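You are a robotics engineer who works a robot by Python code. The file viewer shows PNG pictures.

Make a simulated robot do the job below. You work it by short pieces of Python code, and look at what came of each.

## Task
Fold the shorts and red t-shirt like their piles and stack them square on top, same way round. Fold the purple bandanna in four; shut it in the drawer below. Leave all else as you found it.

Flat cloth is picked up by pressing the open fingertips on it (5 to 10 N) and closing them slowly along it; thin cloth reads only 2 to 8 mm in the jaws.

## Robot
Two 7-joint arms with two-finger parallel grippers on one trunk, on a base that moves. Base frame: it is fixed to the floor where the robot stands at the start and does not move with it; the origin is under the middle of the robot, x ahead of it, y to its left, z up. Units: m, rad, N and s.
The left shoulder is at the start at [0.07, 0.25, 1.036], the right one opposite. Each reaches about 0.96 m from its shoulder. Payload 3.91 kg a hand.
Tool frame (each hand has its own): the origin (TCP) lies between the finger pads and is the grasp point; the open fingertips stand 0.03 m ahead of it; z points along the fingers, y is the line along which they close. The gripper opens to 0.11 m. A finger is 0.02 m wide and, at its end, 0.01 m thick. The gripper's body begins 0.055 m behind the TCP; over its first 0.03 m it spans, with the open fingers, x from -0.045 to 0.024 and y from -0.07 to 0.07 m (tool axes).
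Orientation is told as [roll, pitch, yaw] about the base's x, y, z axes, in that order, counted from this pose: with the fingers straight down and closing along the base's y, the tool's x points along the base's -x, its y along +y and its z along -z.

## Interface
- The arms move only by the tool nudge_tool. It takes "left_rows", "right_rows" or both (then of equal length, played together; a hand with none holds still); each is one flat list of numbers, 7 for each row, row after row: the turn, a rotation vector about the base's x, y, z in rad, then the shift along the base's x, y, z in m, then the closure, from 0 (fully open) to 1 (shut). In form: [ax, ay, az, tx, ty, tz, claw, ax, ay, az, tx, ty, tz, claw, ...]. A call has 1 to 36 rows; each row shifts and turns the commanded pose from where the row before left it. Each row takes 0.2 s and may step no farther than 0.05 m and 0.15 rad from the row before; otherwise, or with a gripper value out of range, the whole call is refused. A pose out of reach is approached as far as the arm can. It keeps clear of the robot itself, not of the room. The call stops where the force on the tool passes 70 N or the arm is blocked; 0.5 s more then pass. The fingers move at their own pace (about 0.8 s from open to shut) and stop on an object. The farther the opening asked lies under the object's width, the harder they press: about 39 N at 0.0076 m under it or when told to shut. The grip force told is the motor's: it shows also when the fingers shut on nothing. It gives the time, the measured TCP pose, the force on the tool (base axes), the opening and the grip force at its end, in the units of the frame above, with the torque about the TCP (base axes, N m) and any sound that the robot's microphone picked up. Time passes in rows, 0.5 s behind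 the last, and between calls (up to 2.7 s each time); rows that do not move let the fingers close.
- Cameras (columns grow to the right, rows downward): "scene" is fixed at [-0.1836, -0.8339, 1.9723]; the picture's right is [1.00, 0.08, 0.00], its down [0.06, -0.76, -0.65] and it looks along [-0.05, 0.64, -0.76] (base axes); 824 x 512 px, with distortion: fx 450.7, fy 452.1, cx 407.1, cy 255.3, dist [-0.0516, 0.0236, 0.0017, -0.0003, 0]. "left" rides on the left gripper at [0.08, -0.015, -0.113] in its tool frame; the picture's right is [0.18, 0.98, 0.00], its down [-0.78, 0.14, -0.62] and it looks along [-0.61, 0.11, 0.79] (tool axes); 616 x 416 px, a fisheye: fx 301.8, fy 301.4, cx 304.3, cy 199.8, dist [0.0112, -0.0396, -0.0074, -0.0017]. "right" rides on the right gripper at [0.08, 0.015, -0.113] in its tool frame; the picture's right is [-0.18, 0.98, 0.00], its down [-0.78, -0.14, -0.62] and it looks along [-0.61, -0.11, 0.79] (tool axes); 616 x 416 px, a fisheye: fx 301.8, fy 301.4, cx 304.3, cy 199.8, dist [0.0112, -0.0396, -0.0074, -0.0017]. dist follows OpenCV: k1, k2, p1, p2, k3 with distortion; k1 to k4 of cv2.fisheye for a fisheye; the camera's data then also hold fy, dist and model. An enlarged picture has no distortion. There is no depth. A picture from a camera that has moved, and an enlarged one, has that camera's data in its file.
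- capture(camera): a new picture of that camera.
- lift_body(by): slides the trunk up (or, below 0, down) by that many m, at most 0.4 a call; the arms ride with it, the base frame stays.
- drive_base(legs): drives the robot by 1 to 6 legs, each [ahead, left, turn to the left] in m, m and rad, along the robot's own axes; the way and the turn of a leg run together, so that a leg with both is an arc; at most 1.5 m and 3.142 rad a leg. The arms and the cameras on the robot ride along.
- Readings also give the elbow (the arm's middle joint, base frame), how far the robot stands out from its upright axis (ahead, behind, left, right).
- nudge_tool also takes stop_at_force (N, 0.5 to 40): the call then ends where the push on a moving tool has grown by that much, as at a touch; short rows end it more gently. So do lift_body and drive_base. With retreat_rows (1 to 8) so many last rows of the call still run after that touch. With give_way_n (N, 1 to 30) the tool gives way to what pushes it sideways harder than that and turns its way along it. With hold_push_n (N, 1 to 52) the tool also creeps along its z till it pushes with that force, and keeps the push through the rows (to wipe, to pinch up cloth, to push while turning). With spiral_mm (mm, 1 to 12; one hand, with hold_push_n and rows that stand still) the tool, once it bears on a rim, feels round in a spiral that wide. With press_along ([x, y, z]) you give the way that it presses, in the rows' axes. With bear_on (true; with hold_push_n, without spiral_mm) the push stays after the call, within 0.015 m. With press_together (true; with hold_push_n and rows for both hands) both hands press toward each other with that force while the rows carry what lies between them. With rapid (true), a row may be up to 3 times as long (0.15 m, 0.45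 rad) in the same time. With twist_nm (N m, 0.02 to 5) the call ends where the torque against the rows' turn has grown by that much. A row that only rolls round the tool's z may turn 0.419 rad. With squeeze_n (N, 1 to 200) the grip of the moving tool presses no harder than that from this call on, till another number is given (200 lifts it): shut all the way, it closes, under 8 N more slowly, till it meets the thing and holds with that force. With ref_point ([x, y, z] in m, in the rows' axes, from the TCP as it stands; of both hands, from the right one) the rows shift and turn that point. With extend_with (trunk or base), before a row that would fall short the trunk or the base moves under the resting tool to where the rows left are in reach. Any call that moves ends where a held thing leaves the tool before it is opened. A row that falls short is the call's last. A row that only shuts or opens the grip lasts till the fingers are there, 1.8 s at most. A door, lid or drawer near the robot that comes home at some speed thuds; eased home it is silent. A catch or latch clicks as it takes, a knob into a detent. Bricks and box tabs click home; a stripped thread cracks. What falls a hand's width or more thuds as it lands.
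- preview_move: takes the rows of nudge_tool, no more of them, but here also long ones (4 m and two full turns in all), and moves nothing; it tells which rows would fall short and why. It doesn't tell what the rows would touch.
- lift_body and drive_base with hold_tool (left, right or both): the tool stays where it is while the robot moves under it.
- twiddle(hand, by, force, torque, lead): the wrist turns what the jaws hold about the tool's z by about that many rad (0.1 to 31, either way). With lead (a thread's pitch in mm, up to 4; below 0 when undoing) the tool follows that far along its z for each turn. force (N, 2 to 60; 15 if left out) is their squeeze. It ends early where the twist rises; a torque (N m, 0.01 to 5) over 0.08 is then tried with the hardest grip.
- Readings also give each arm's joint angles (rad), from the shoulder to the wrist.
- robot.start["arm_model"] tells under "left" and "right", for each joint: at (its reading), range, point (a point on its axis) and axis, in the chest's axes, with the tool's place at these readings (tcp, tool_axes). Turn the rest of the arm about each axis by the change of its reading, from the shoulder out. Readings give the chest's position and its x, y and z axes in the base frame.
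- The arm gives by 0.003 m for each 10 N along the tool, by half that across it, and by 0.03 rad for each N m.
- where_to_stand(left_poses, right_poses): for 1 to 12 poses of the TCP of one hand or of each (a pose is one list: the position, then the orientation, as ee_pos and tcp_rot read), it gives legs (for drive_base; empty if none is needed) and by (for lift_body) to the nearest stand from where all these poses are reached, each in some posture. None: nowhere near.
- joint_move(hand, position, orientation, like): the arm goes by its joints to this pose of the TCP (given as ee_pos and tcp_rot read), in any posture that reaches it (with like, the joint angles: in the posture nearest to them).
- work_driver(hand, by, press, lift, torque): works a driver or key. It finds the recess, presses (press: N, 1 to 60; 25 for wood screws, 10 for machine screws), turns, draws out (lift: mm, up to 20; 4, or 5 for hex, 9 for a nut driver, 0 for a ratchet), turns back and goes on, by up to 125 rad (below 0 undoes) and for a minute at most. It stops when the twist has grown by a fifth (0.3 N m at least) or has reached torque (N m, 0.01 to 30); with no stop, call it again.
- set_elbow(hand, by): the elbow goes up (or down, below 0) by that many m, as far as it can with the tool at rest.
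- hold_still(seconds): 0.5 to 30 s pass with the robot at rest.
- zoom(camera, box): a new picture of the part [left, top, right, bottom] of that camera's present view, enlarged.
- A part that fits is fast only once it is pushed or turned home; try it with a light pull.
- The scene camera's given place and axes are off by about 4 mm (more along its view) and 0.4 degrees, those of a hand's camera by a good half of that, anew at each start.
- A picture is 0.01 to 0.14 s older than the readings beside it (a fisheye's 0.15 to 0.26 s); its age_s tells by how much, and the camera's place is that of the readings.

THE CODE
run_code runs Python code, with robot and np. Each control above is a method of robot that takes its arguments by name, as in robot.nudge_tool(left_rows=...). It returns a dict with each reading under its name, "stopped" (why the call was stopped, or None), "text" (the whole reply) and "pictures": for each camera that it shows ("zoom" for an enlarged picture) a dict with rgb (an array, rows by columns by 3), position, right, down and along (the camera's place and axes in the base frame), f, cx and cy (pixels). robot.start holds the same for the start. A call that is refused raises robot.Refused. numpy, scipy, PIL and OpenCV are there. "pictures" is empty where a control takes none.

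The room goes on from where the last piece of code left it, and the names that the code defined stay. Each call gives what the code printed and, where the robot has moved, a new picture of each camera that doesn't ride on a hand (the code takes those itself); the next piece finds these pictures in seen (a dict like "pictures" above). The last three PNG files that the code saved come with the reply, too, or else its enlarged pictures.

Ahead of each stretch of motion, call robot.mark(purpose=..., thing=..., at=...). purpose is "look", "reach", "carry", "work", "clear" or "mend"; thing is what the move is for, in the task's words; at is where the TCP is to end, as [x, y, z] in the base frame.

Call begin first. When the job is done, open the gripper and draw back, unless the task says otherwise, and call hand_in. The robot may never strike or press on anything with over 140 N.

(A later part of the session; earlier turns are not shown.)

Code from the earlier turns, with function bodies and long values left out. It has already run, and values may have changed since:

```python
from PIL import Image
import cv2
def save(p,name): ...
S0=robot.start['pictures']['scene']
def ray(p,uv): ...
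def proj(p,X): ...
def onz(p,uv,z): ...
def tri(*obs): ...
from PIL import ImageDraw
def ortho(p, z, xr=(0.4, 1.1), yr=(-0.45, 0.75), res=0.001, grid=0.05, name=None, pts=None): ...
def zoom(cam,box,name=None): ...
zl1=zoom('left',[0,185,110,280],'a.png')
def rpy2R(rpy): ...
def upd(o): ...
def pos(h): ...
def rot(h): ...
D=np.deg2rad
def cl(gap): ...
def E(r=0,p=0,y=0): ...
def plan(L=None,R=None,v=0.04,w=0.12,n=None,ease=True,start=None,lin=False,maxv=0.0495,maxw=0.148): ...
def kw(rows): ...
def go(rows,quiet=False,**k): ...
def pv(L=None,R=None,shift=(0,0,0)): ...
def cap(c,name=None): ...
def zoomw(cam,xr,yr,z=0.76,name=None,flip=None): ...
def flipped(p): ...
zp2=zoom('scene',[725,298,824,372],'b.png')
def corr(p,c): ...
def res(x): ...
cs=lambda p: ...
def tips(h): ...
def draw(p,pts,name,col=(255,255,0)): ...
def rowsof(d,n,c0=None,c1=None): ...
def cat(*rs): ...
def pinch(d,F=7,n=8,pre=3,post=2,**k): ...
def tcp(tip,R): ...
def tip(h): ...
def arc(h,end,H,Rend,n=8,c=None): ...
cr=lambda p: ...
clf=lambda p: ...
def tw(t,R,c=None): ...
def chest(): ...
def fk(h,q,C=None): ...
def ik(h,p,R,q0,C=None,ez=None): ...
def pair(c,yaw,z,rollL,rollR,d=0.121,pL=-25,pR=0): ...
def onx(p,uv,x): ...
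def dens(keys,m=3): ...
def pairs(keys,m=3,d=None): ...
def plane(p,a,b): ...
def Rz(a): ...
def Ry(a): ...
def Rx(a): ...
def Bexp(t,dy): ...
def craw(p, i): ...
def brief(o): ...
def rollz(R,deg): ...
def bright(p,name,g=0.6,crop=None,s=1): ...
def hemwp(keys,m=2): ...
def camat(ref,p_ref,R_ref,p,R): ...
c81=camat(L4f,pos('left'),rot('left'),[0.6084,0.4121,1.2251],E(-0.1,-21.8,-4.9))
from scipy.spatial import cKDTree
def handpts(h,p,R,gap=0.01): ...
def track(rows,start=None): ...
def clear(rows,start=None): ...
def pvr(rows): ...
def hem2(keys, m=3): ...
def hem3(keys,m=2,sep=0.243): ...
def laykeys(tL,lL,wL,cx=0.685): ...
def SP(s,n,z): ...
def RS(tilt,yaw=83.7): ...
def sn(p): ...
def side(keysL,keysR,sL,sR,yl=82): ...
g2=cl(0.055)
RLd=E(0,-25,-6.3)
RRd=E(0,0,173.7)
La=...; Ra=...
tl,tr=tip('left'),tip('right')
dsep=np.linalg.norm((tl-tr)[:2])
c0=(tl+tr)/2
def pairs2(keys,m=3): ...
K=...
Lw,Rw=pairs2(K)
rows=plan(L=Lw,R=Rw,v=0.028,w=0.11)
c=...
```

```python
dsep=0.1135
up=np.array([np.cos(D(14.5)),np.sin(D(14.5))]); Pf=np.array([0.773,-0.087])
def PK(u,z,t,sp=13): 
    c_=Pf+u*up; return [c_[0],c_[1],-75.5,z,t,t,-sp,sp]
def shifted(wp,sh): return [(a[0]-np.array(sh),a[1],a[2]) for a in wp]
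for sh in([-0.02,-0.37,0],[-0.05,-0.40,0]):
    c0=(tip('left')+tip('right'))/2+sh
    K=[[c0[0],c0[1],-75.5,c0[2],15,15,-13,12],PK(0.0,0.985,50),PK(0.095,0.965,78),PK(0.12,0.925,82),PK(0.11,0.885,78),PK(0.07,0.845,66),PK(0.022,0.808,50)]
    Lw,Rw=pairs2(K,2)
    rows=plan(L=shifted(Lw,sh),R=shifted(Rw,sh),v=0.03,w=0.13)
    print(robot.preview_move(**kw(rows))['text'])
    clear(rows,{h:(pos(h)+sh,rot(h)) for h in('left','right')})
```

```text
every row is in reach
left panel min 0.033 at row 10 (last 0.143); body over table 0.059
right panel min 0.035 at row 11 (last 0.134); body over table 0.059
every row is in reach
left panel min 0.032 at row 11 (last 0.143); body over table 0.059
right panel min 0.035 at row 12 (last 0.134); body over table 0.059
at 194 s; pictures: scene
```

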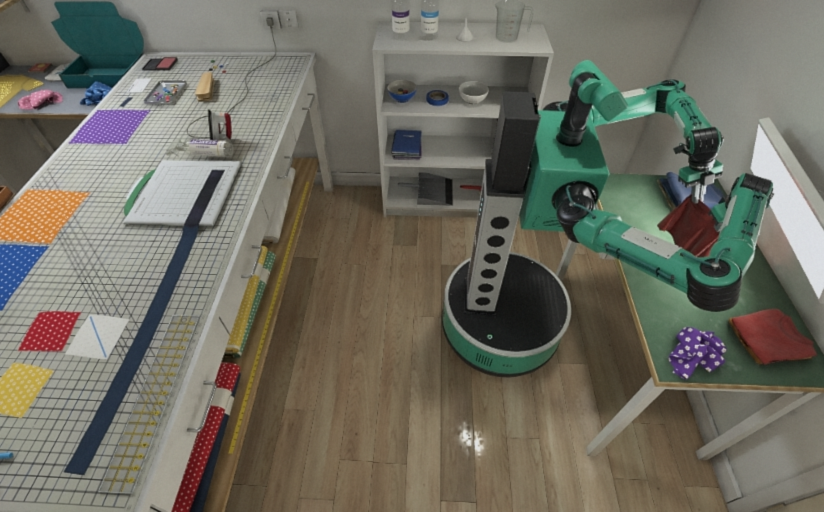

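```python
robot.mark(purpose='carry',thing='red t-shirt',at=(pos('right')+[-0.04,-0.37,0]).tolist())
o=upd(robot.drive_base(legs=[[-0.04,-0.37,0.0]])); brief(o); print(o['robot x, y, heading'])
if not o['stopped']:
    c0=(tip('left')+tip('right'))/2
    K=[[c0[0],c0[1],-75.5,c0[2],15,15,-13,12],PK(-0.03,0.987,50),PK(0.085,0.975,80)]
    Lw,Rw=pairs2(K,3); rows=plan(L=Lw,R=Rw,v=0.028,w=0.12)
    if pvr(rows):
        robot.mark(purpose='carry',thing='red t-shirt',at=Rw[-1][0].tolist())
        o=go(rows)
        c=zoom('scene',[720,250,824,375],'c.png'); La=cap('left','l.png'); Ra=cap('right','r.png')
```

```text
t 196.5 stop=None
 L p=[0.6047, -0.0703, 1.0086] rpy=[15.4, -12.2, -79.0] F=[0.5, -1.9, -0.2] gap=0.0053 gf=37.2 elb=[0.58, 0.32, 1.12] q=[1.76, 0.22, -1.36, 1.89, 1.5, -1.63, 0.33]
 R p=[0.6367, -0.1963, 1.0087] rpy=[-15.4, -12.1, 107.9] F=[-0.3, 1.7, -1.4] gap=0.0057 gf=35.8 elb=[0.4, -0.56, 1.17] q=[2.15, 0.95, -1.85, 2.05, 1.92, -1.26, -0.8]
 stops so far: 2, the hardest at 82 N
[0.1179, 0.0082, -0.001]
11 rows: every row is in reach
left panel min 0.048 at row 11 (last 0.048); body over table 0.174
right panel min 0.048 at row 11 (last 0.048); body over table 0.174
t 199.5 stop=None
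 L p=[0.8114, -0.011, 0.98] rpy=[80.0, -2.3, -88.5] F=[0.2, -1.5, -0.8] gap=0.0051 gf=35.8 elb=[0.57, 0.34, 1.12] q=[1.8, 0.26, -1.9, 1.81, 0.31, -1.47, 0.34]
 R p=[0.8435, -0.1336, 0.9799] rpy=[-80.2, -2.1, 117.1] F=[0.2, 1.5, -2.3] gap=0.0055 gf=34.8 elb=[0.47, -0.53, 1.04] q=[1.56, 0.83, -1.62, 1.88, 0.2, -0.57, -0.13]
 left joints allow a turn about the tool's z of: [4.014, -4.014] | right joints allow a turn about the tool's z of: [5.061, -4.014] | stops so far: 2, the hardest at 82 N
at 200 s; pictures: scene, c.png, l.png, r.png
```

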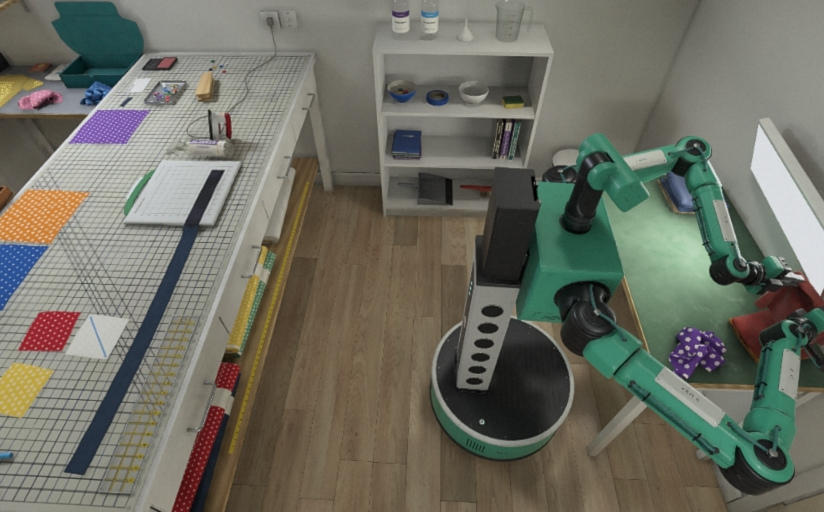

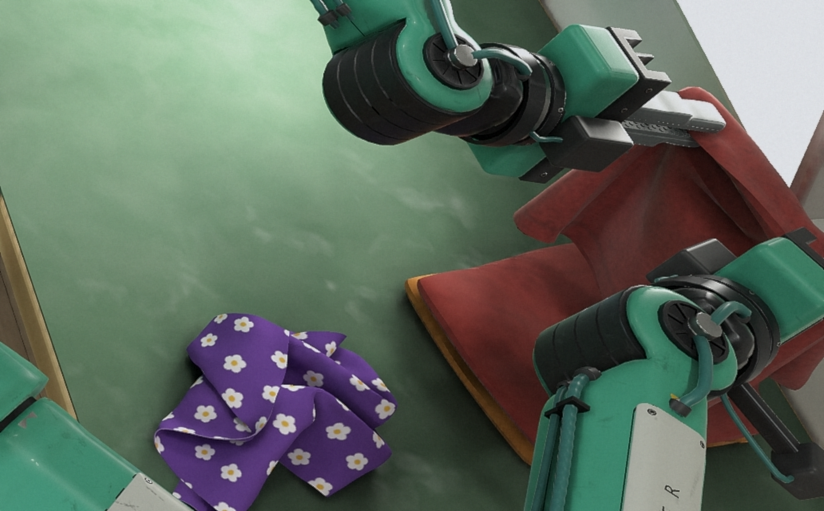

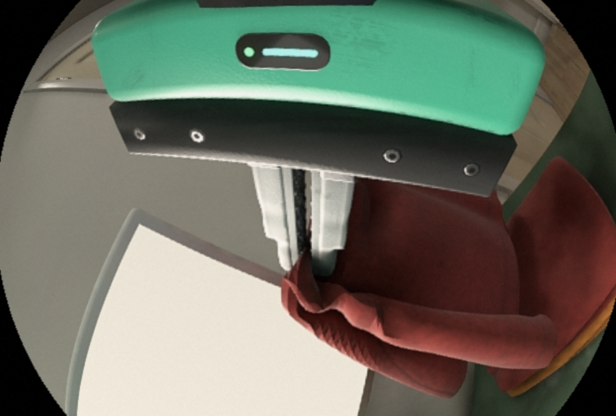

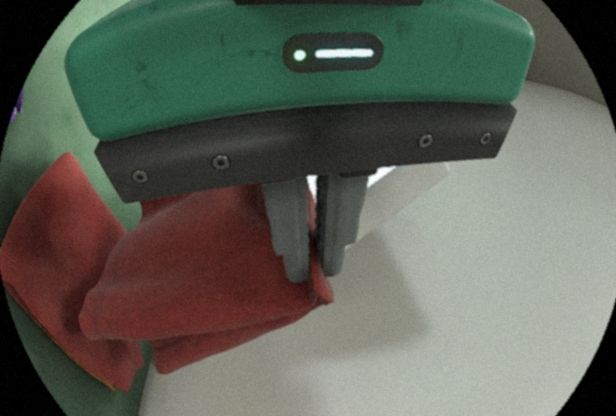

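```python
Laf,Raf=flipped(La),flipped(Ra)
a=flipped(zoom('left',[30,0,360,240])); bright(a,'a.png',0.7)
b=flipped(zoom('right',[150,20,560,270])); bright(b,'b.png',0.7)
def uv_(X): return np.r_[(X[:2]-Pf)@up,(X[:2]-Pf)@np.array([-up[1],up[0]]),X[2]].round(3)
print('TR white',tri((Laf,(141,224)),(c81,(554,229))))
print('TR frame',tri((Laf,(135,209)),(Raf,(447,163))))
print('BR white',tri((cs(c),(789,189)),(c81,(509,283)),(zl1,(284,494))))
X,e=tri((Laf,(553,322)),(cs(c),(516,214))); print('left hem corner',uv_(X),e)
print(uv_(tip('left')),uv_(tip('right')))
P1=plane(Laf,(367,375),(361,410)); P3=plane(cs(c),(789,189),(677,0))
for y in(0,0.05): M=np.array([P1[0][[0,2]],P3[0][[0,2]]]); print('bottom edge',y,np.linalg.solve(M,[P1[1]-P1[0][1]*y,P3[1]-P3[0][1]*y]).round(3))
```

```text
TR white (array([ 0.8735, -0.0169,  1.0977]), [0.0033, 0.0033])
TR frame (array([ 0.8762, -0.0254,  1.11  ]), [0.001, 0.001])
BR white (array([ 0.9296, -0.0145,  0.9202]), [0.0024, 0.0088, 0.0083])
left hem corner [0.056 0.09  0.836] [0.0019, 0.0019]
[0.085 0.057 0.975] [ 0.085 -0.056  0.975]
bottom edge 0 [0.958 0.896]
bottom edge 0.05 [0.963 0.893]
at 201 s; pictures: a.png, b.png
```

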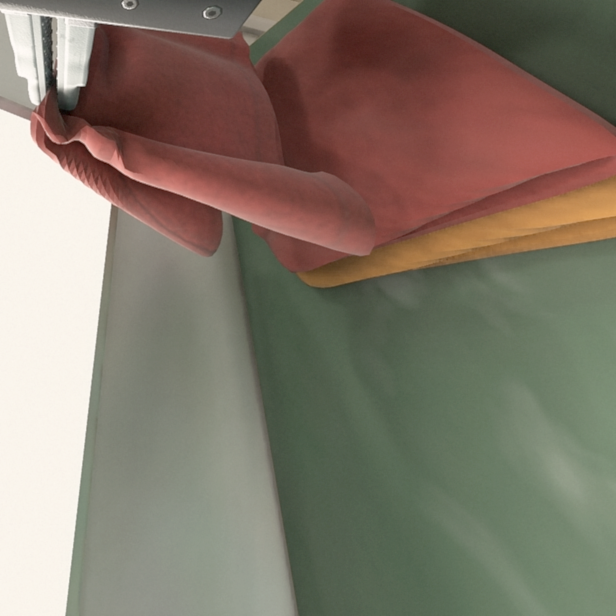

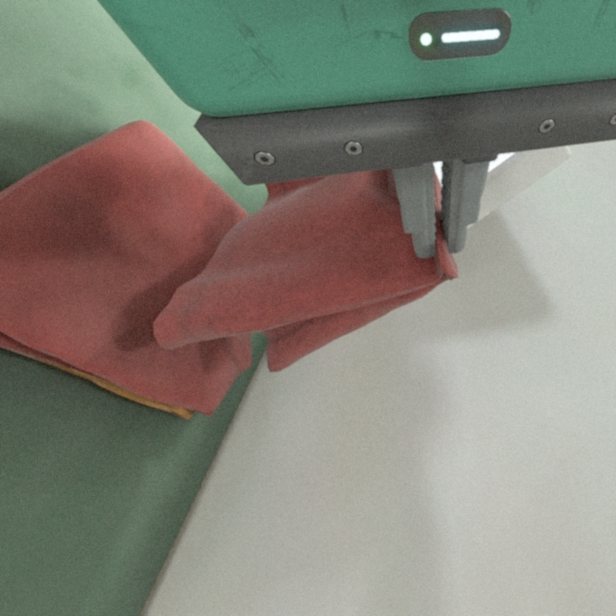

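```python
P1=plane(a,(110,207),(68,612)); P1b=plane(a,(119,207),(79,612))
cz=zoom('scene',[745,165,824,305],'c.png')
P4=plane(zl1,(284,494),(120,612))
for nm,A,Bq in(('L-scene',P1,plane(cs(S0),(751,175),(820,297))),('L-L0',P1,P4),('L-c81',P1,plane(c81,(400,274),(509,283)))):
    for y in(0,0.1): M=np.array([A[0][[0,2]],Bq[0][[0,2]]]); print(nm,y,np.linalg.solve(M,[A[1]-A[0][1]*y,Bq[1]-Bq[0][1]*y]).round(3))
print('frame low edge z at x=.95',(P1b[1]-P1b[0][0]*0.95)/P1b[0][2])
```

```text
L-scene 0 [0.954 0.898]
L-scene 0.1 [0.959 0.898]
L-L0 0 [0.927 0.906]
L-L0 0.1 [0.817 0.943]
L-c81 0 [0.959 0.896]
L-c81 0.1 [0.964 0.896]
frame low edge z at x=.95 0.8907428327523522
at 201 s; pictures: c.png
```

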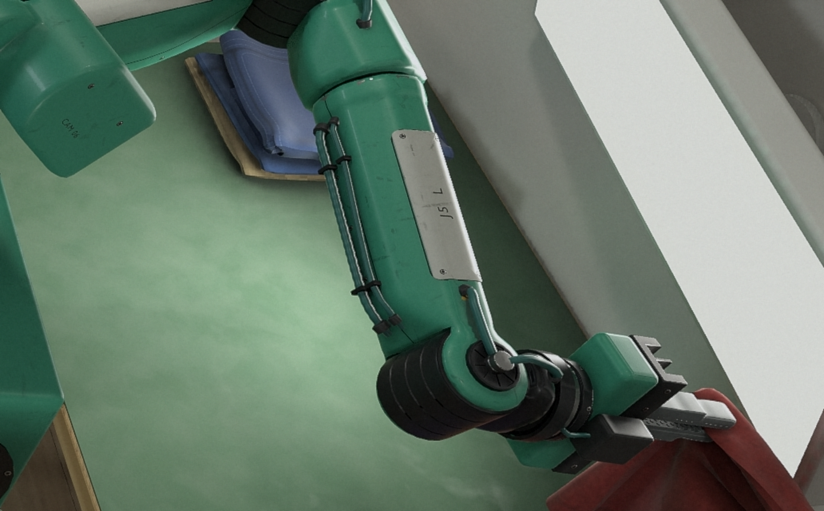

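```python
PP=[]
for y in np.arange(-0.035,0.625,0.01):
    xt=0.864+0.065*y
    for z in np.arange(0.885,1.111,0.005): PP.append([xt+0.41*(1.105-z),y,z])
    for s_ in np.arange(0,0.045,0.01): PP.append([xt+s_,y,1.107+0.35*s_])
    for s_ in np.arange(0,0.06,0.01): PP.append([xt+0.09+s_,y,0.885+0.35*s_])
for y in np.arange(-0.5,1.0,0.02):
    for z in np.arange(0.74,1.6,0.02): PP.append([1.015-0.02*y,y,z])
PT=cKDTree(np.array(PP))
c0=(tip('left')+tip('right'))/2
K=[[c0[0],c0[1],-75.5,c0[2],80,80,-13,13],PK(0.135,0.962,84),PK(0.158,0.935,86),PK(0.16,0.915,86)]
Lw,Rw=pairs2(K,2); rows=plan(L=Lw,R=Rw,v=0.014,w=0.1)
if pvr(rows):
    robot.mark(purpose='carry',thing='red t-shirt',at=Rw[-1][0].tolist())
    o=go(rows)
    a=flipped(zoom('left',[30,0,360,240])); bright(a,'a.png',0.7)
    b=flipped(zoom('right',[250,20,600,270])); bright(b,'b.png',0.7)
    c=zoom('scene',[720,270,824,375],'c.png')
```

```text
10 rows: every row is in reach
left panel min 0.012 at row 7 (last 0.018); body over table 0.105
right panel min 0.058 at row 10 (last 0.058); body over table 0.105
t 203.8 stop=None
 L p=[0.8838, 0.0075, 0.9172] rpy=[86.2, -0.9, -88.3] F=[-0.1, -1.4, -0.6] gap=0.0048 gf=36.1 elb=[0.58, 0.33, 1.08] q=[1.69, 0.22, -2.01, 1.58, 0.08, -1.33, 0.42]
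 R p=[0.9153, -0.1153, 0.9171] rpy=[-85.9, -1.1, 117.7] F=[0.5, 1.8, -2.2] gap=0.0055 gf=34.5 elb=[0.5, -0.48, 0.95] q=[1.29, 0.68, -1.44, 1.59, -0.14, -0.41, -0.04]
 left joints allow a turn about the tool's z of: [3.84, -3.84] | right joints allow a turn about the tool's z of: [4.712, -4.189] | stops so far: 2, the hardest at 82 N
at 204 s; pictures: scene, a.png, b.png, c.png
```

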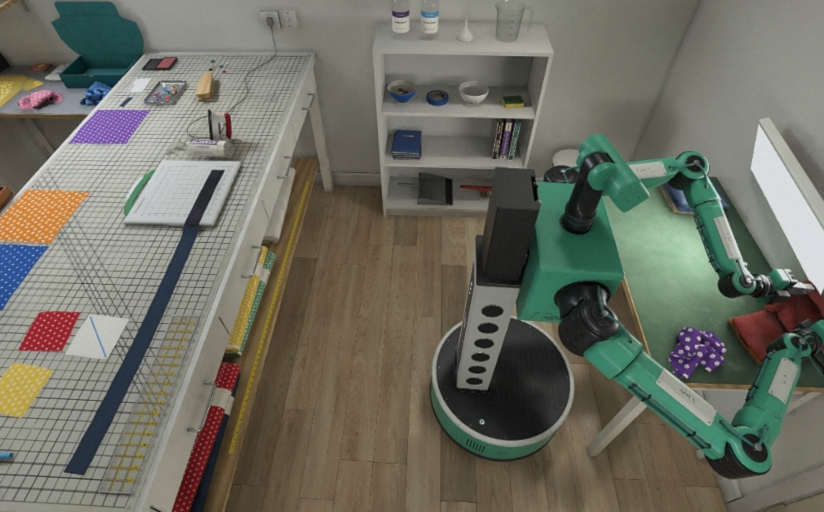

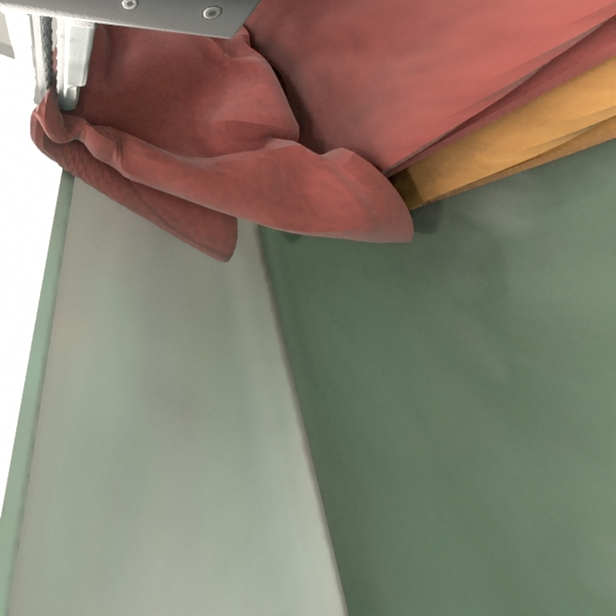

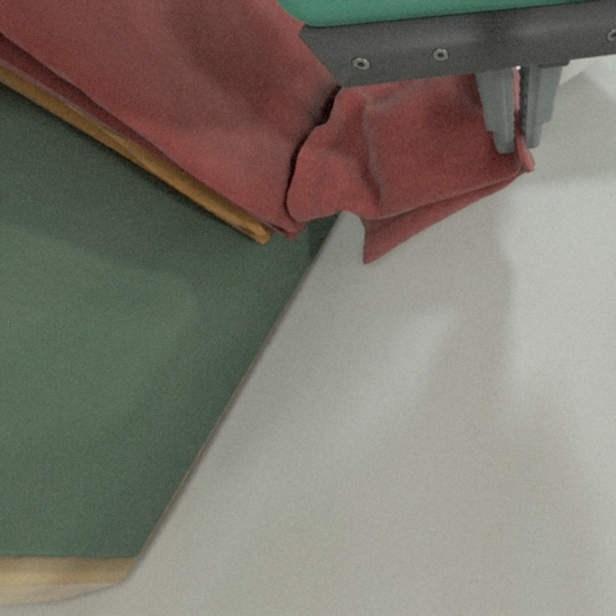

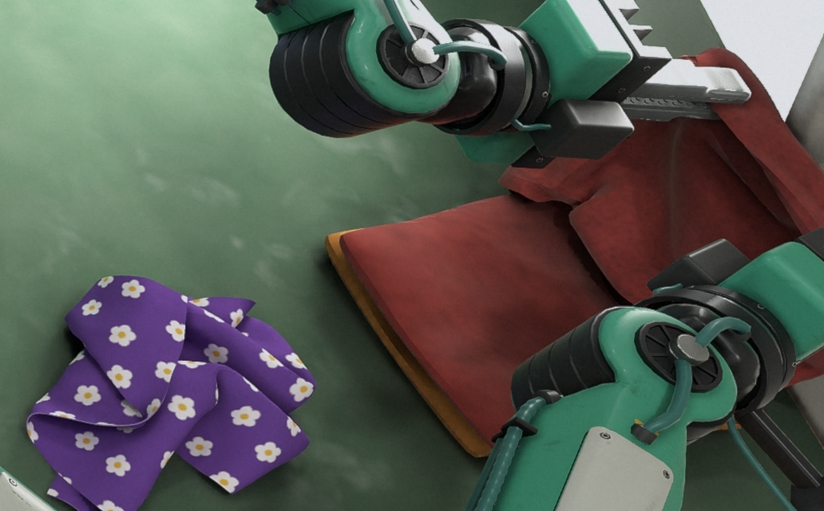

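```python
c0=(tip('left')+tip('right'))/2
K=[[c0[0],c0[1],-75.5,c0[2],86,86,-13,13],PK(0.10,0.913,80),PK(0.055,0.885,73),PK(0.015,0.845,67),PK(-0.02,0.812,62)]
Lw,Rw=pairs2(K,2); rows=plan(L=Lw,R=Rw,v=0.018,w=0.1)
if pvr(rows):
    robot.mark(purpose='carry',thing='red t-shirt',at=Rw[-1][0].tolist())
    o=go(rows)
    a=flipped(zoom('left',[120,0,420,240])); bright(a,'a.png',0.7)
    b=flipped(zoom('right',[200,0,500,240])); bright(b,'b.png',0.7)
    c=zoom('scene',[720,285,824,375],'c.png')
```

```text
14 rows: every row is in reach
left panel min 0.024 at row 1 (last 0.212); body over table 0.041
right panel min 0.059 at row 1 (last 0.216); body over table 0.041
t 207.5 stop=None
 L p=[0.7124, -0.037, 0.8256] rpy=[62.9, -6.0, -87.1] F=[-0.2, -1.3, -0.5] gap=0.0048 gf=35.2 elb=[0.59, 0.31, 1.03] q=[1.55, 0.19, -1.91, 1.92, 0.35, -1.59, 0.48]
 R p=[0.7447, -0.1603, 0.8263] rpy=[-62.9, -5.8, 115.8] F=[0.2, 1.5, -1.9] gap=0.0055 gf=34.6 elb=[0.43, -0.56, 1.0] q=[1.38, 0.96, -1.73, 2.08, 0.24, -0.65, -0.16]
 left joints allow a turn about the tool's z of: [2.793, -3.84] | right joints allow a turn about the tool's z of: [4.887, -3.665] | stops so far: 2, the hardest at 82 N
at 208 s; pictures: scene, a.png, b.png, c.png
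```

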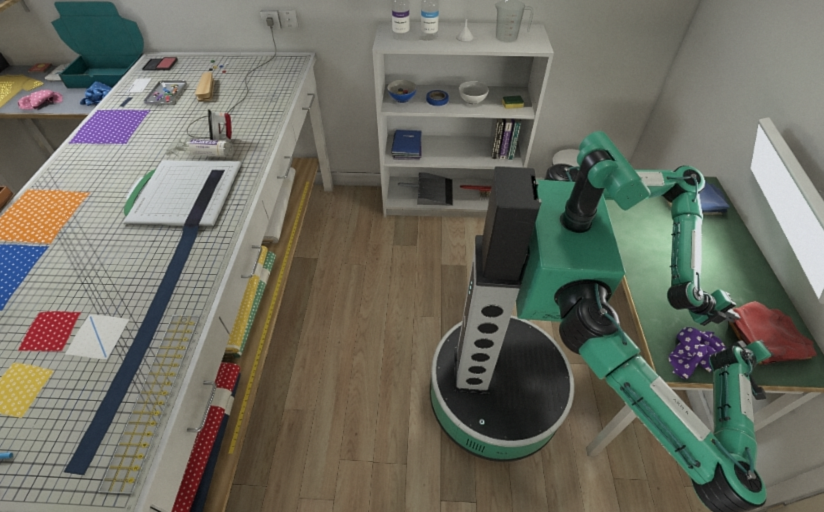

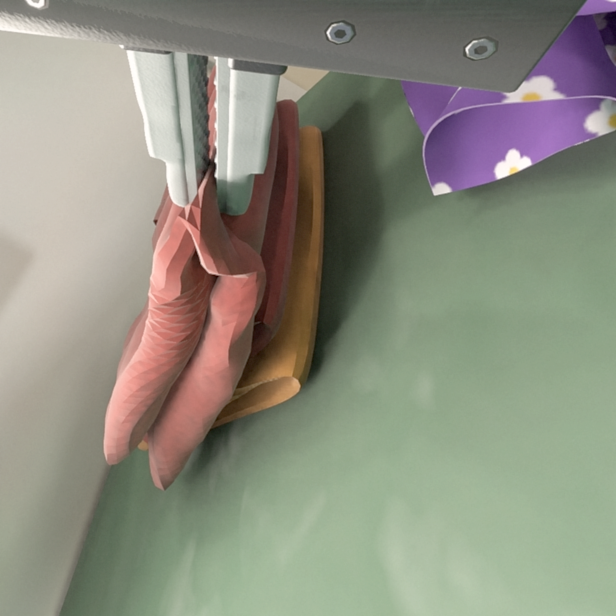

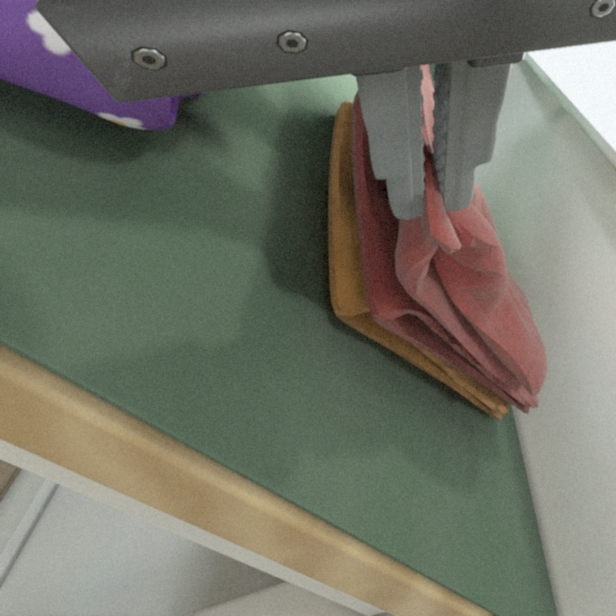

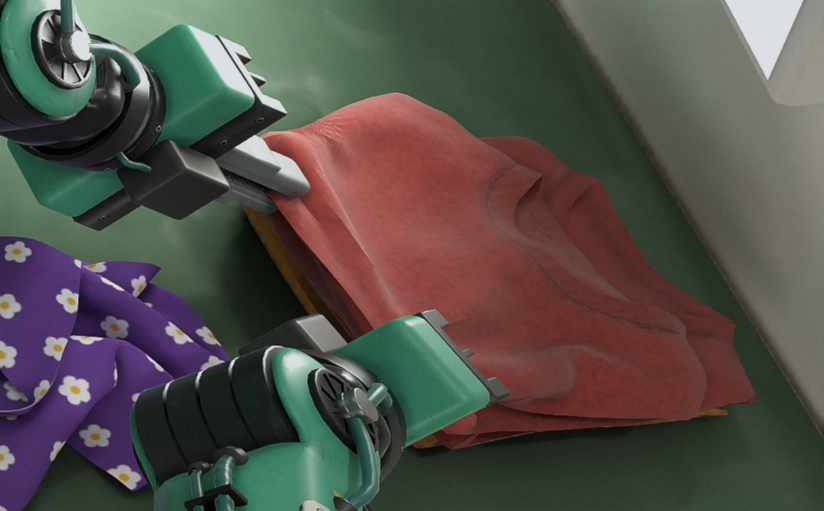

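```python
PILE=[(0.755,-0.012),(0.793,-0.162),(0.96,-0.122),(0.915,0.037),(0.947,0.01),(0.975,-0.077)]
ortho(cs(c),0.80,xr=(0.70,1.02),yr=(-0.22,0.10),res=0.0005,name='c.png',pts=PILE)
print('left hem',uv_(onz(a,(163,488),0.772)[0]),'left shoulder',uv_(onz(a,(110,463),0.80)[0]))
print('L shoulder tri',tri((a,(110,463)),(cs(c),(400,93))))
X,e=tri((b,(541,388)),(cs(c),(700,412))); print('R shoulder',uv_(X),e)
```

```text
left hem [0.066 0.125 0.772] left shoulder [0.051 0.127 0.8  ]
L shoulder tri (array([0.8544, 0.0541, 0.7836]), [0.0036, 0.0036])
R shoulder [ 0.125 -0.088  0.794] [0.0003, 0.0003]
at 208 s; pictures: c.png
```

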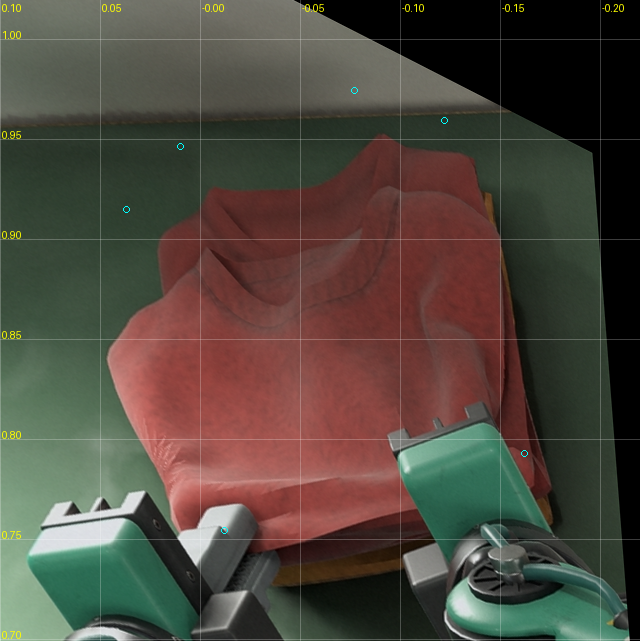

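```python
a2=flipped(zoom('left',[245,10,365,150])); bright(a2,'a.png',0.8)
b2=flipped(zoom('right',[240,55,345,170])); bright(b2,'b.png',0.7)
c2=zoom('scene',[740,295,800,335]); bright(c2,'c.png',0.7)
```

```text
at 208 s; pictures: a.png, b.png, c.png
```

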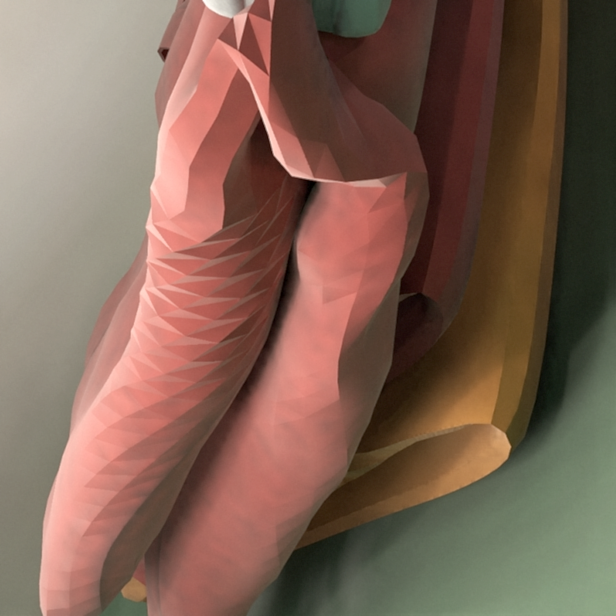

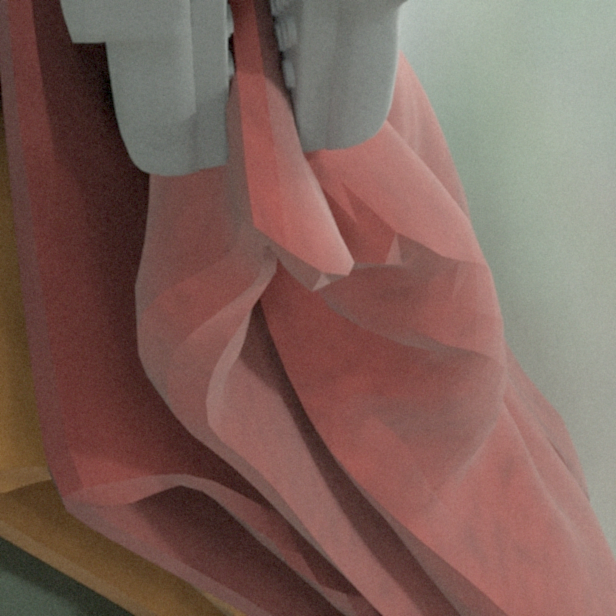

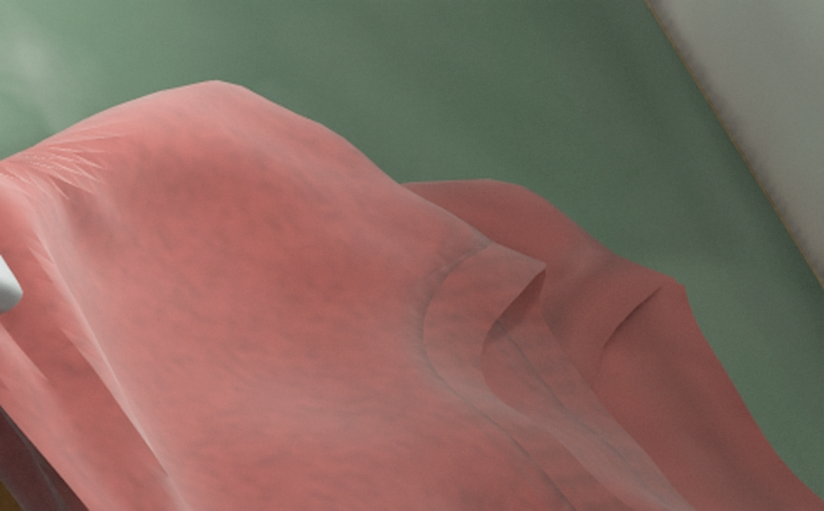

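```python
c0=(tip('left')+tip('right'))/2
def PKv(u,v,z,t,yw=-75.5):
    c_=Pf+u*up+v*np.array([-up[1],up[0]]); return [c_[0],c_[1],yw,z,t,t,-13,13]
K=[[c0[0],c0[1],-75.5,c0[2],62,62,-13,13],PKv(-0.024,0,0.801,61),PKv(0.0,-0.002,0.799,61),PKv(0.026,-0.004,0.799,61)]
Lw,Rw=pairs2(K,2); rows=plan(L=Lw,R=Rw,v=0.008,w=0.1)
if pvr(rows):
    robot.mark(purpose='carry',thing='red t-shirt',at=Rw[-1][0].tolist())
    o=go(rows)
    a=flipped(zoom('left',[120,0,420,240])); bright(a,'a.png',0.7)
    b=flipped(zoom('right',[200,0,500,240])); bright(b,'b.png',0.7)
    c=zoom('scene',[720,285,824,375],'c.png')
```

```text
10 rows: every row is in reach
left panel min 0.175 at row 10 (last 0.175); body over table 0.030
right panel min 0.181 at row 10 (last 0.181); body over table 0.030
t 210.0 stop=None
 L p=[0.7588, -0.029, 0.8133] rpy=[61.7, -6.5, -87.0] F=[-0.2, -1.5, -0.3] gap=0.0048 gf=35.3 elb=[0.58, 0.32, 1.03] q=[1.54, 0.22, -1.91, 1.8, 0.35, -1.45, 0.44]
 R p=[0.7899, -0.1523, 0.8132] rpy=[-61.5, -6.5, 116.0] F=[-0.6, 1.4, -1.3] gap=0.0055 gf=34.7 elb=[0.45, -0.54, 1.0] q=[1.4, 0.88, -1.74, 1.92, 0.33, -0.57, -0.2]
 left joints allow a turn about the tool's z of: [4.014, -3.84] | right joints allow a turn about the tool's z of: [4.887, -3.84] | stops so far: 2, the hardest at 82 N
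at 210 s; pictures: scene, a.png, b.png, c.png
```

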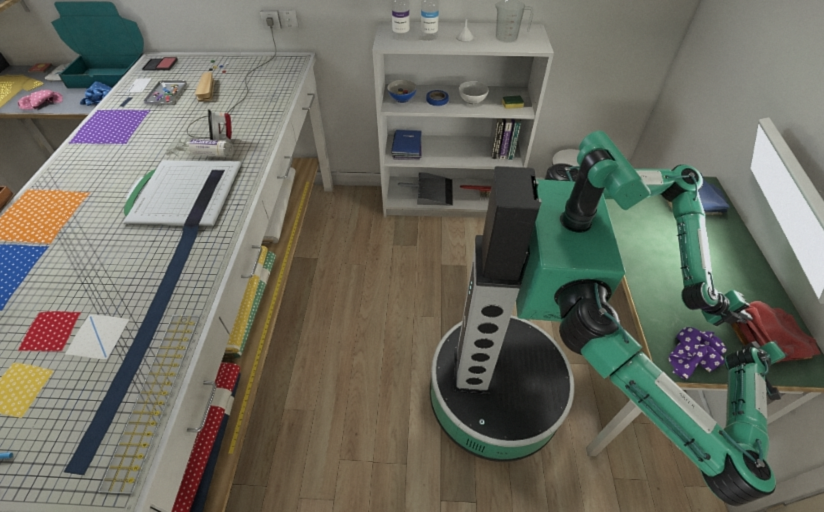

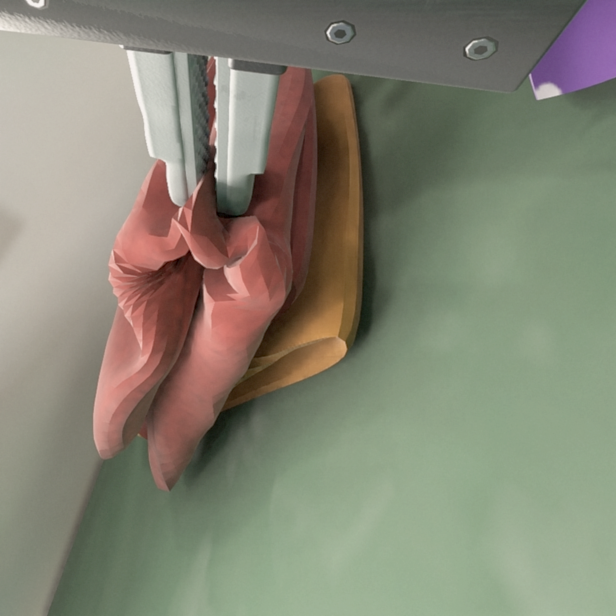

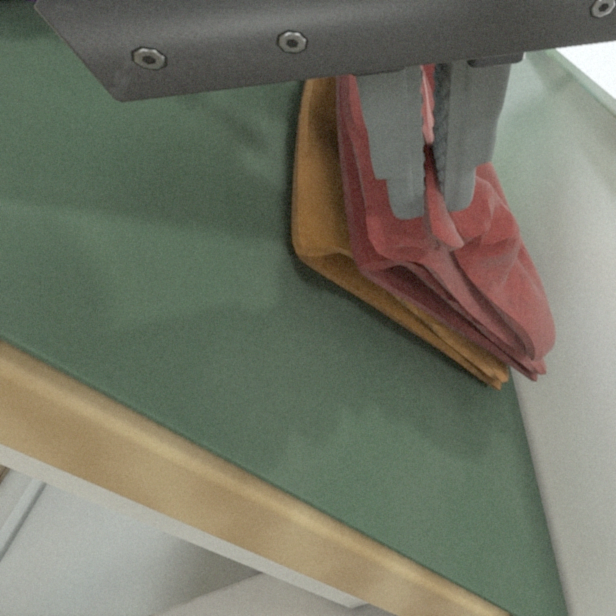

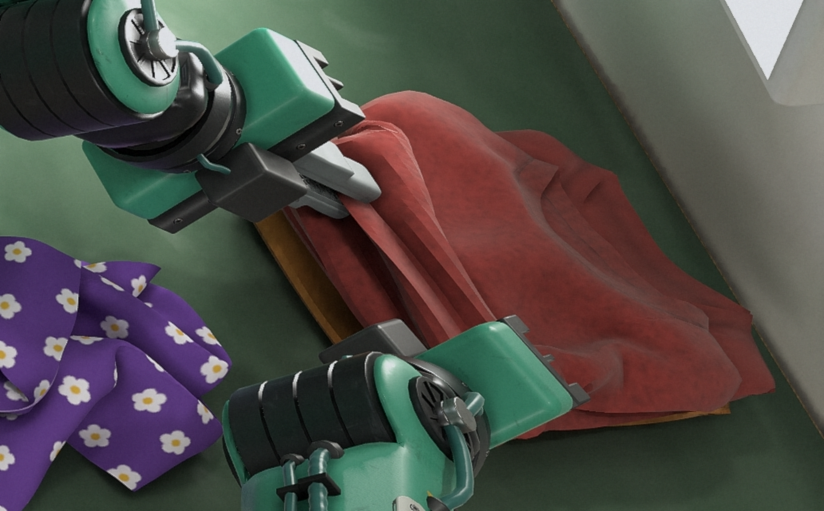

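```python
def pilepos(cz,uvR,uvN=None):
    return uv_(onz(cs(cz),uvR,0.777)[0])
print('right collar tip before/after',pilepos(zp2,(715,303)),pilepos(c,(752,315)))
print('right shoulder before/after',pilepos(zp2,(739,397)),pilepos(c,(775,390)))
c0=(tip('left')+tip('right'))/2
K=[[c0[0],c0[1],-75.5,c0[2],61,61,-13,13],PKv(0.0,-0.003,0.799,61),PKv(-0.028,-0.002,0.800,61)]
Lw,Rw=pairs2(K,2); rows=plan(L=Lw,R=Rw,v=0.008,w=0.1)
if pvr(rows):
    robot.mark(purpose='mend',thing='red t-shirt',at=Rw[-1][0].tolist())
    o=go(rows)
    a=flipped(zoom('left',[120,0,420,240])); bright(a,'a.png',0.7)
    b=flipped(zoom('right',[200,0,500,240])); bright(b,'b.png',0.7)
    c=zoom('scene',[720,285,824,375],'c.png')
```

```text
right collar tip before/after [ 0.199 -0.04   0.777] [ 0.212 -0.038  0.777]
right shoulder before/after [ 0.175 -0.082  0.777] [ 0.19  -0.079  0.777]
9 rows: every row is in reach
left panel min 0.177 at row 1 (last 0.224); body over table 0.030
right panel min 0.184 at row 1 (last 0.227); body over table 0.030
t 212.2 stop=None
 L p=[0.7053, -0.0409, 0.815] rpy=[61.2, -5.9, -86.9] F=[0.6, -1.1, -0.5] gap=0.0048 gf=35.3 elb=[0.59, 0.31, 1.02] q=[1.53, 0.18, -1.91, 1.92, 0.37, -1.59, 0.49]
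 R p=[0.738, -0.1638, 0.8136] rpy=[-61.7, -6.5, 116.0] F=[0.2, 1.6, -1.9] gap=0.0055 gf=34.0 elb=[0.42, -0.56, 0.99] q=[1.36, 0.97, -1.72, 2.08, 0.26, -0.64, -0.18]
 left joints allow a turn about the tool's z of: [2.793, -3.665] | right joints allow a turn about the tool's z of: [4.887, -3.665] | stops so far: 2, the hardest at 82 N
at 212 s; pictures: scene, a.png, b.png, c.png
```

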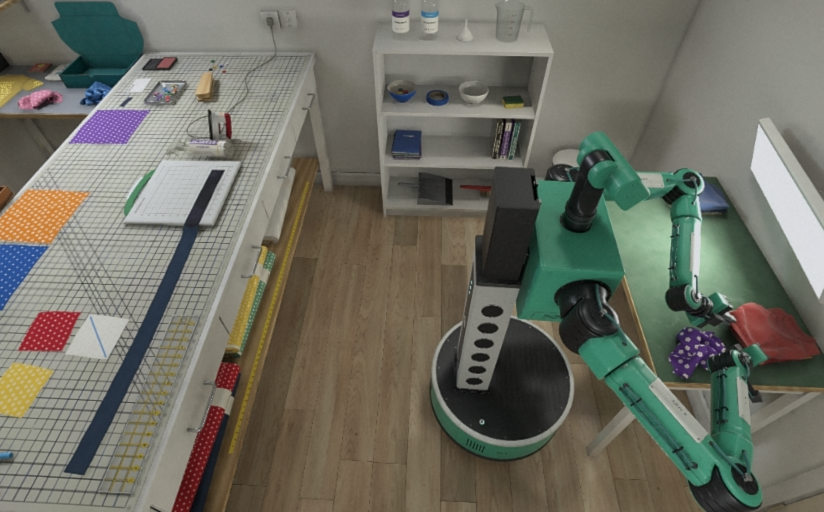

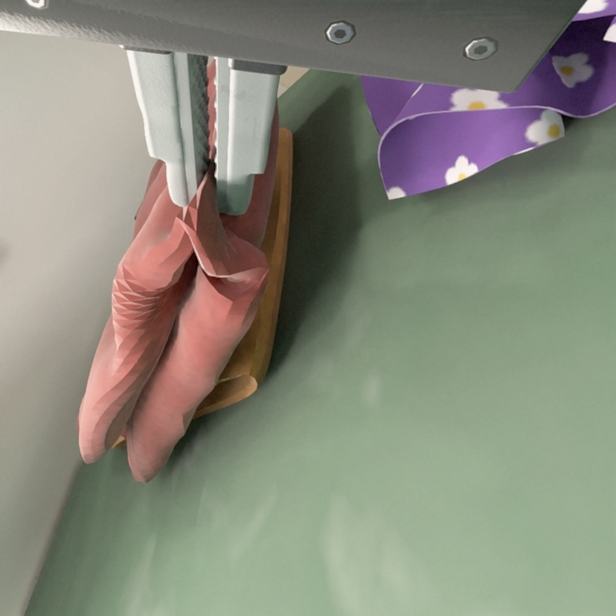

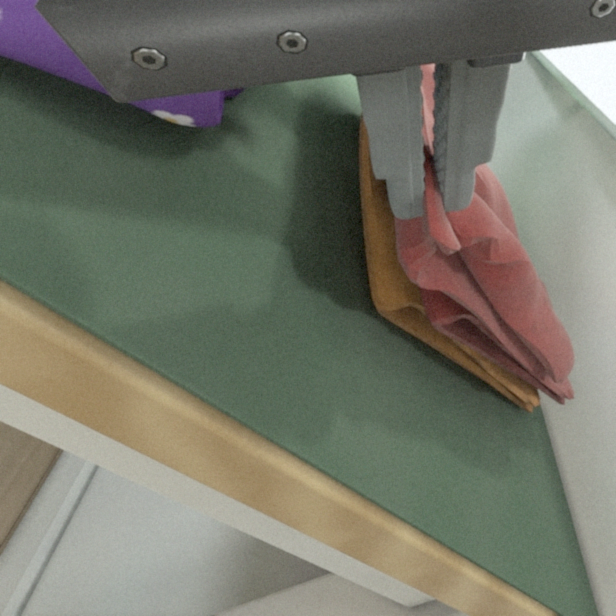

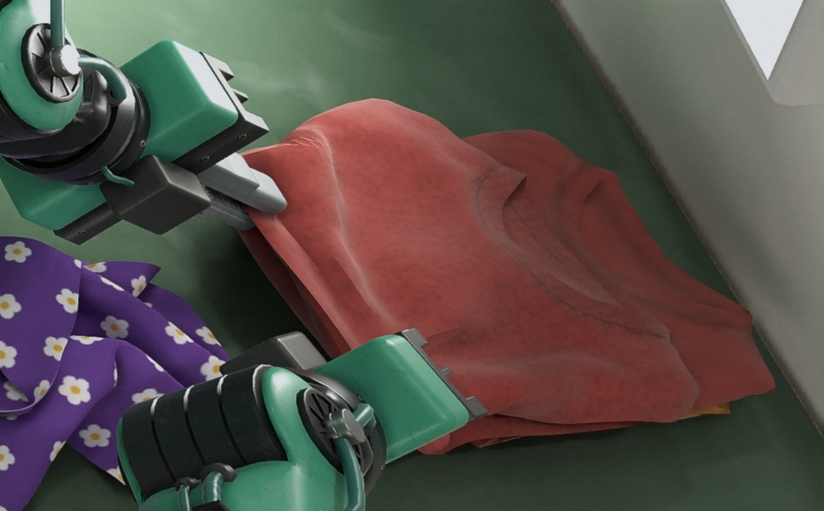

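```python
vp=np.array([-up[1],up[0]])
def PW(u,v,z): return np.r_[Pf+u*up+v*vp,z]
def orthoP(p,z,name,ur=(-0.08,0.25),vr=(-0.15,0.17),res=0.0005,pts=()):
    us=np.arange(ur[1],ur[0],-res); vs=np.arange(vr[1],vr[0],-res); V,U=np.meshgrid(vs,us)
    P=np.c_[Pf+U.ravel()[:,None]*up+V.ravel()[:,None]*vp,np.full(U.size,z)]
    uv=proj(p,P).astype(np.float32).reshape(U.shape+(2,)); im=cv2.remap(np.asarray(p['rgb']).astype(np.uint8),uv[...,0],uv[...,1],cv2.INTER_CUBIC)
    im=(255*(im/255.)**0.75).astype(np.uint8); I=Image.fromarray(im); d=ImageDraw.Draw(I,'RGBA')
    for u in np.arange(-0.1,0.3,0.02): y=(ur[1]-u)/res; d.line([(0,y),(I.width,y)],fill=(255,255,255,40)); d.text((2,y-11),'%.2f'%u,fill=(255,255,0,255))
    for v in np.arange(-0.2,0.2,0.02): x=(vr[1]-v)/res; d.line([(x,0),(x,I.height)],fill=(255,255,255,40)); d.text((x+2,2),'%.2f'%v,fill=(255,255,0,255))
    for u,v in pts: x=(vr[1]-v)/res; y=(ur[1]-u)/res; d.ellipse([x-3,y-3,x+3,y+3],outline=(0,255,255,255))
    I.save(name)
orthoP(cs(c),0.795,'c.png')
for nm,o1 in(('L shoulder',((a,(86,460)),(cs(c),(375,99)))),('R shoulder',((b,(571,372)),(cs(c),(697,405))))):
    X,e=tri(*o1); print(nm,uv_(X),e)
b2=flipped(zoom('right',[225,50,335,160])); bright(b2,'b.png',0.7)
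```

```text
L shoulder [0.101 0.117 0.781] [0.003, 0.003]
R shoulder [ 0.127 -0.084  0.793] [0.0003, 0.0003]
at 212 s; pictures: c.png, b.png
```

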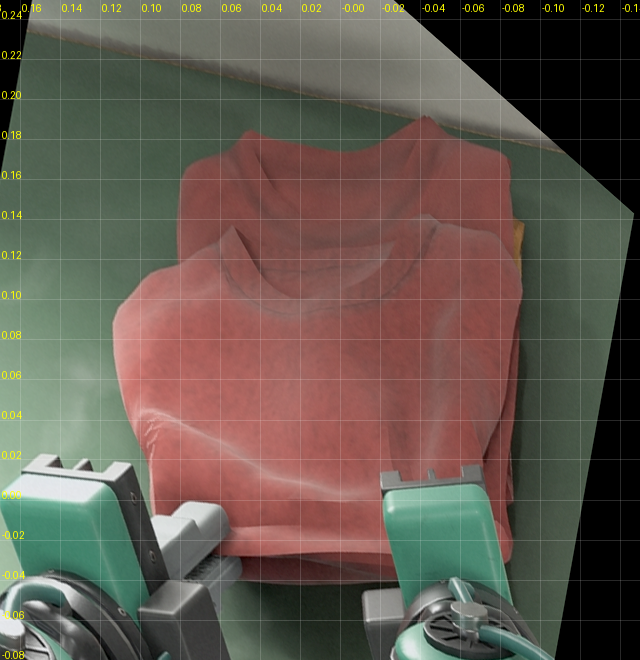

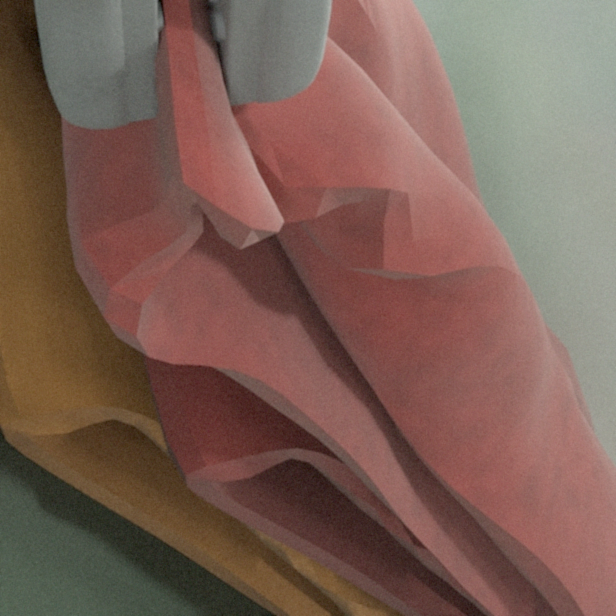

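```python
g=cl(0.032); r1=rowsof({'left':[0,0,0],'right':[0,0,0]},1,g,g); st={h:(pos(h),rot(h),g) for h in r1}
tl,tr=tip('left'),tip('right'); back=np.r_[-up,0]
RLs=Rz(-135.5)*Rx(60); fL=RLs.apply([0,0,-1.]); RRs=E(0,-25,14.5)
GL=PW(0.083,0.087,0.778)
Lw=[tw(tl+0.04*back+[0,0,0.008],rot('left')),tw(PW(-0.04,0.13,0.83),Rz(-105)*Rx(58),cl(0.045)),tw(GL-0.065*fL+[0,0,-0.018],RLs,cl(0.055))]
Rw=[tw(tr+0.04*back+[0,0,0.008],rot('right')),tw(PW(-0.02,-0.055,0.87),Rz(-75.5)*Rx(38)*Ry(6)*Rz(135),cl(0.045)),tw(PW(0.085,-0.047,0.835),RRs,cl(0.05))]
rows=cat(r1,plan(L=Lw,R=Rw,v=0.028,w=0.13,start=st))
if pvr(rows):
    robot.mark(purpose='mend',thing='red t-shirt',at=Rw[-1][0].tolist())
    o=go(rows)
    a=flipped(zoom('left',[170,0,420,240])); bright(a,'a.png',0.7)
    b=flipped(zoom('right',[170,0,460,240])); bright(b,'b.png',0.7)
    c=zoom('scene',[720,285,824,375],'c.png')
```

```text
18 rows: every row is in reach
left panel min 0.156 at row 18 (last 0.156); body over table 0.029
right panel min 0.060 at row 18 (last 0.060); body over table 0.030
t 217.3 stop=None
 L p=[0.7741, 0.0753, 0.8068] rpy=[60.2, -0.3, -135.6] F=[0.2, -0.6, -0.4] gap=0.0548 gf=0.0 elb=[0.51, 0.49, 1.08] q=[1.69, 0.67, -2.12, 1.87, 0.16, -0.35, -0.02]
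 R p=[0.8546, -0.114, 0.8624] rpy=[0.0, -25.0, 14.8] F=[-0.2, -0.4, -0.6] gap=0.0504 gf=0.0 elb=[0.54, -0.42, 1.03] q=[1.52, 0.52, -1.51, 1.48, 1.23, -1.26, 0.74]
 left joints allow a turn about the tool's z of: [4.014, -5.061] | right joints allow a turn about the tool's z of: [3.142, -3.665] | stops so far: 2, the hardest at 82 N
at 217 s; pictures: scene, a.png, b.png, c.png
```

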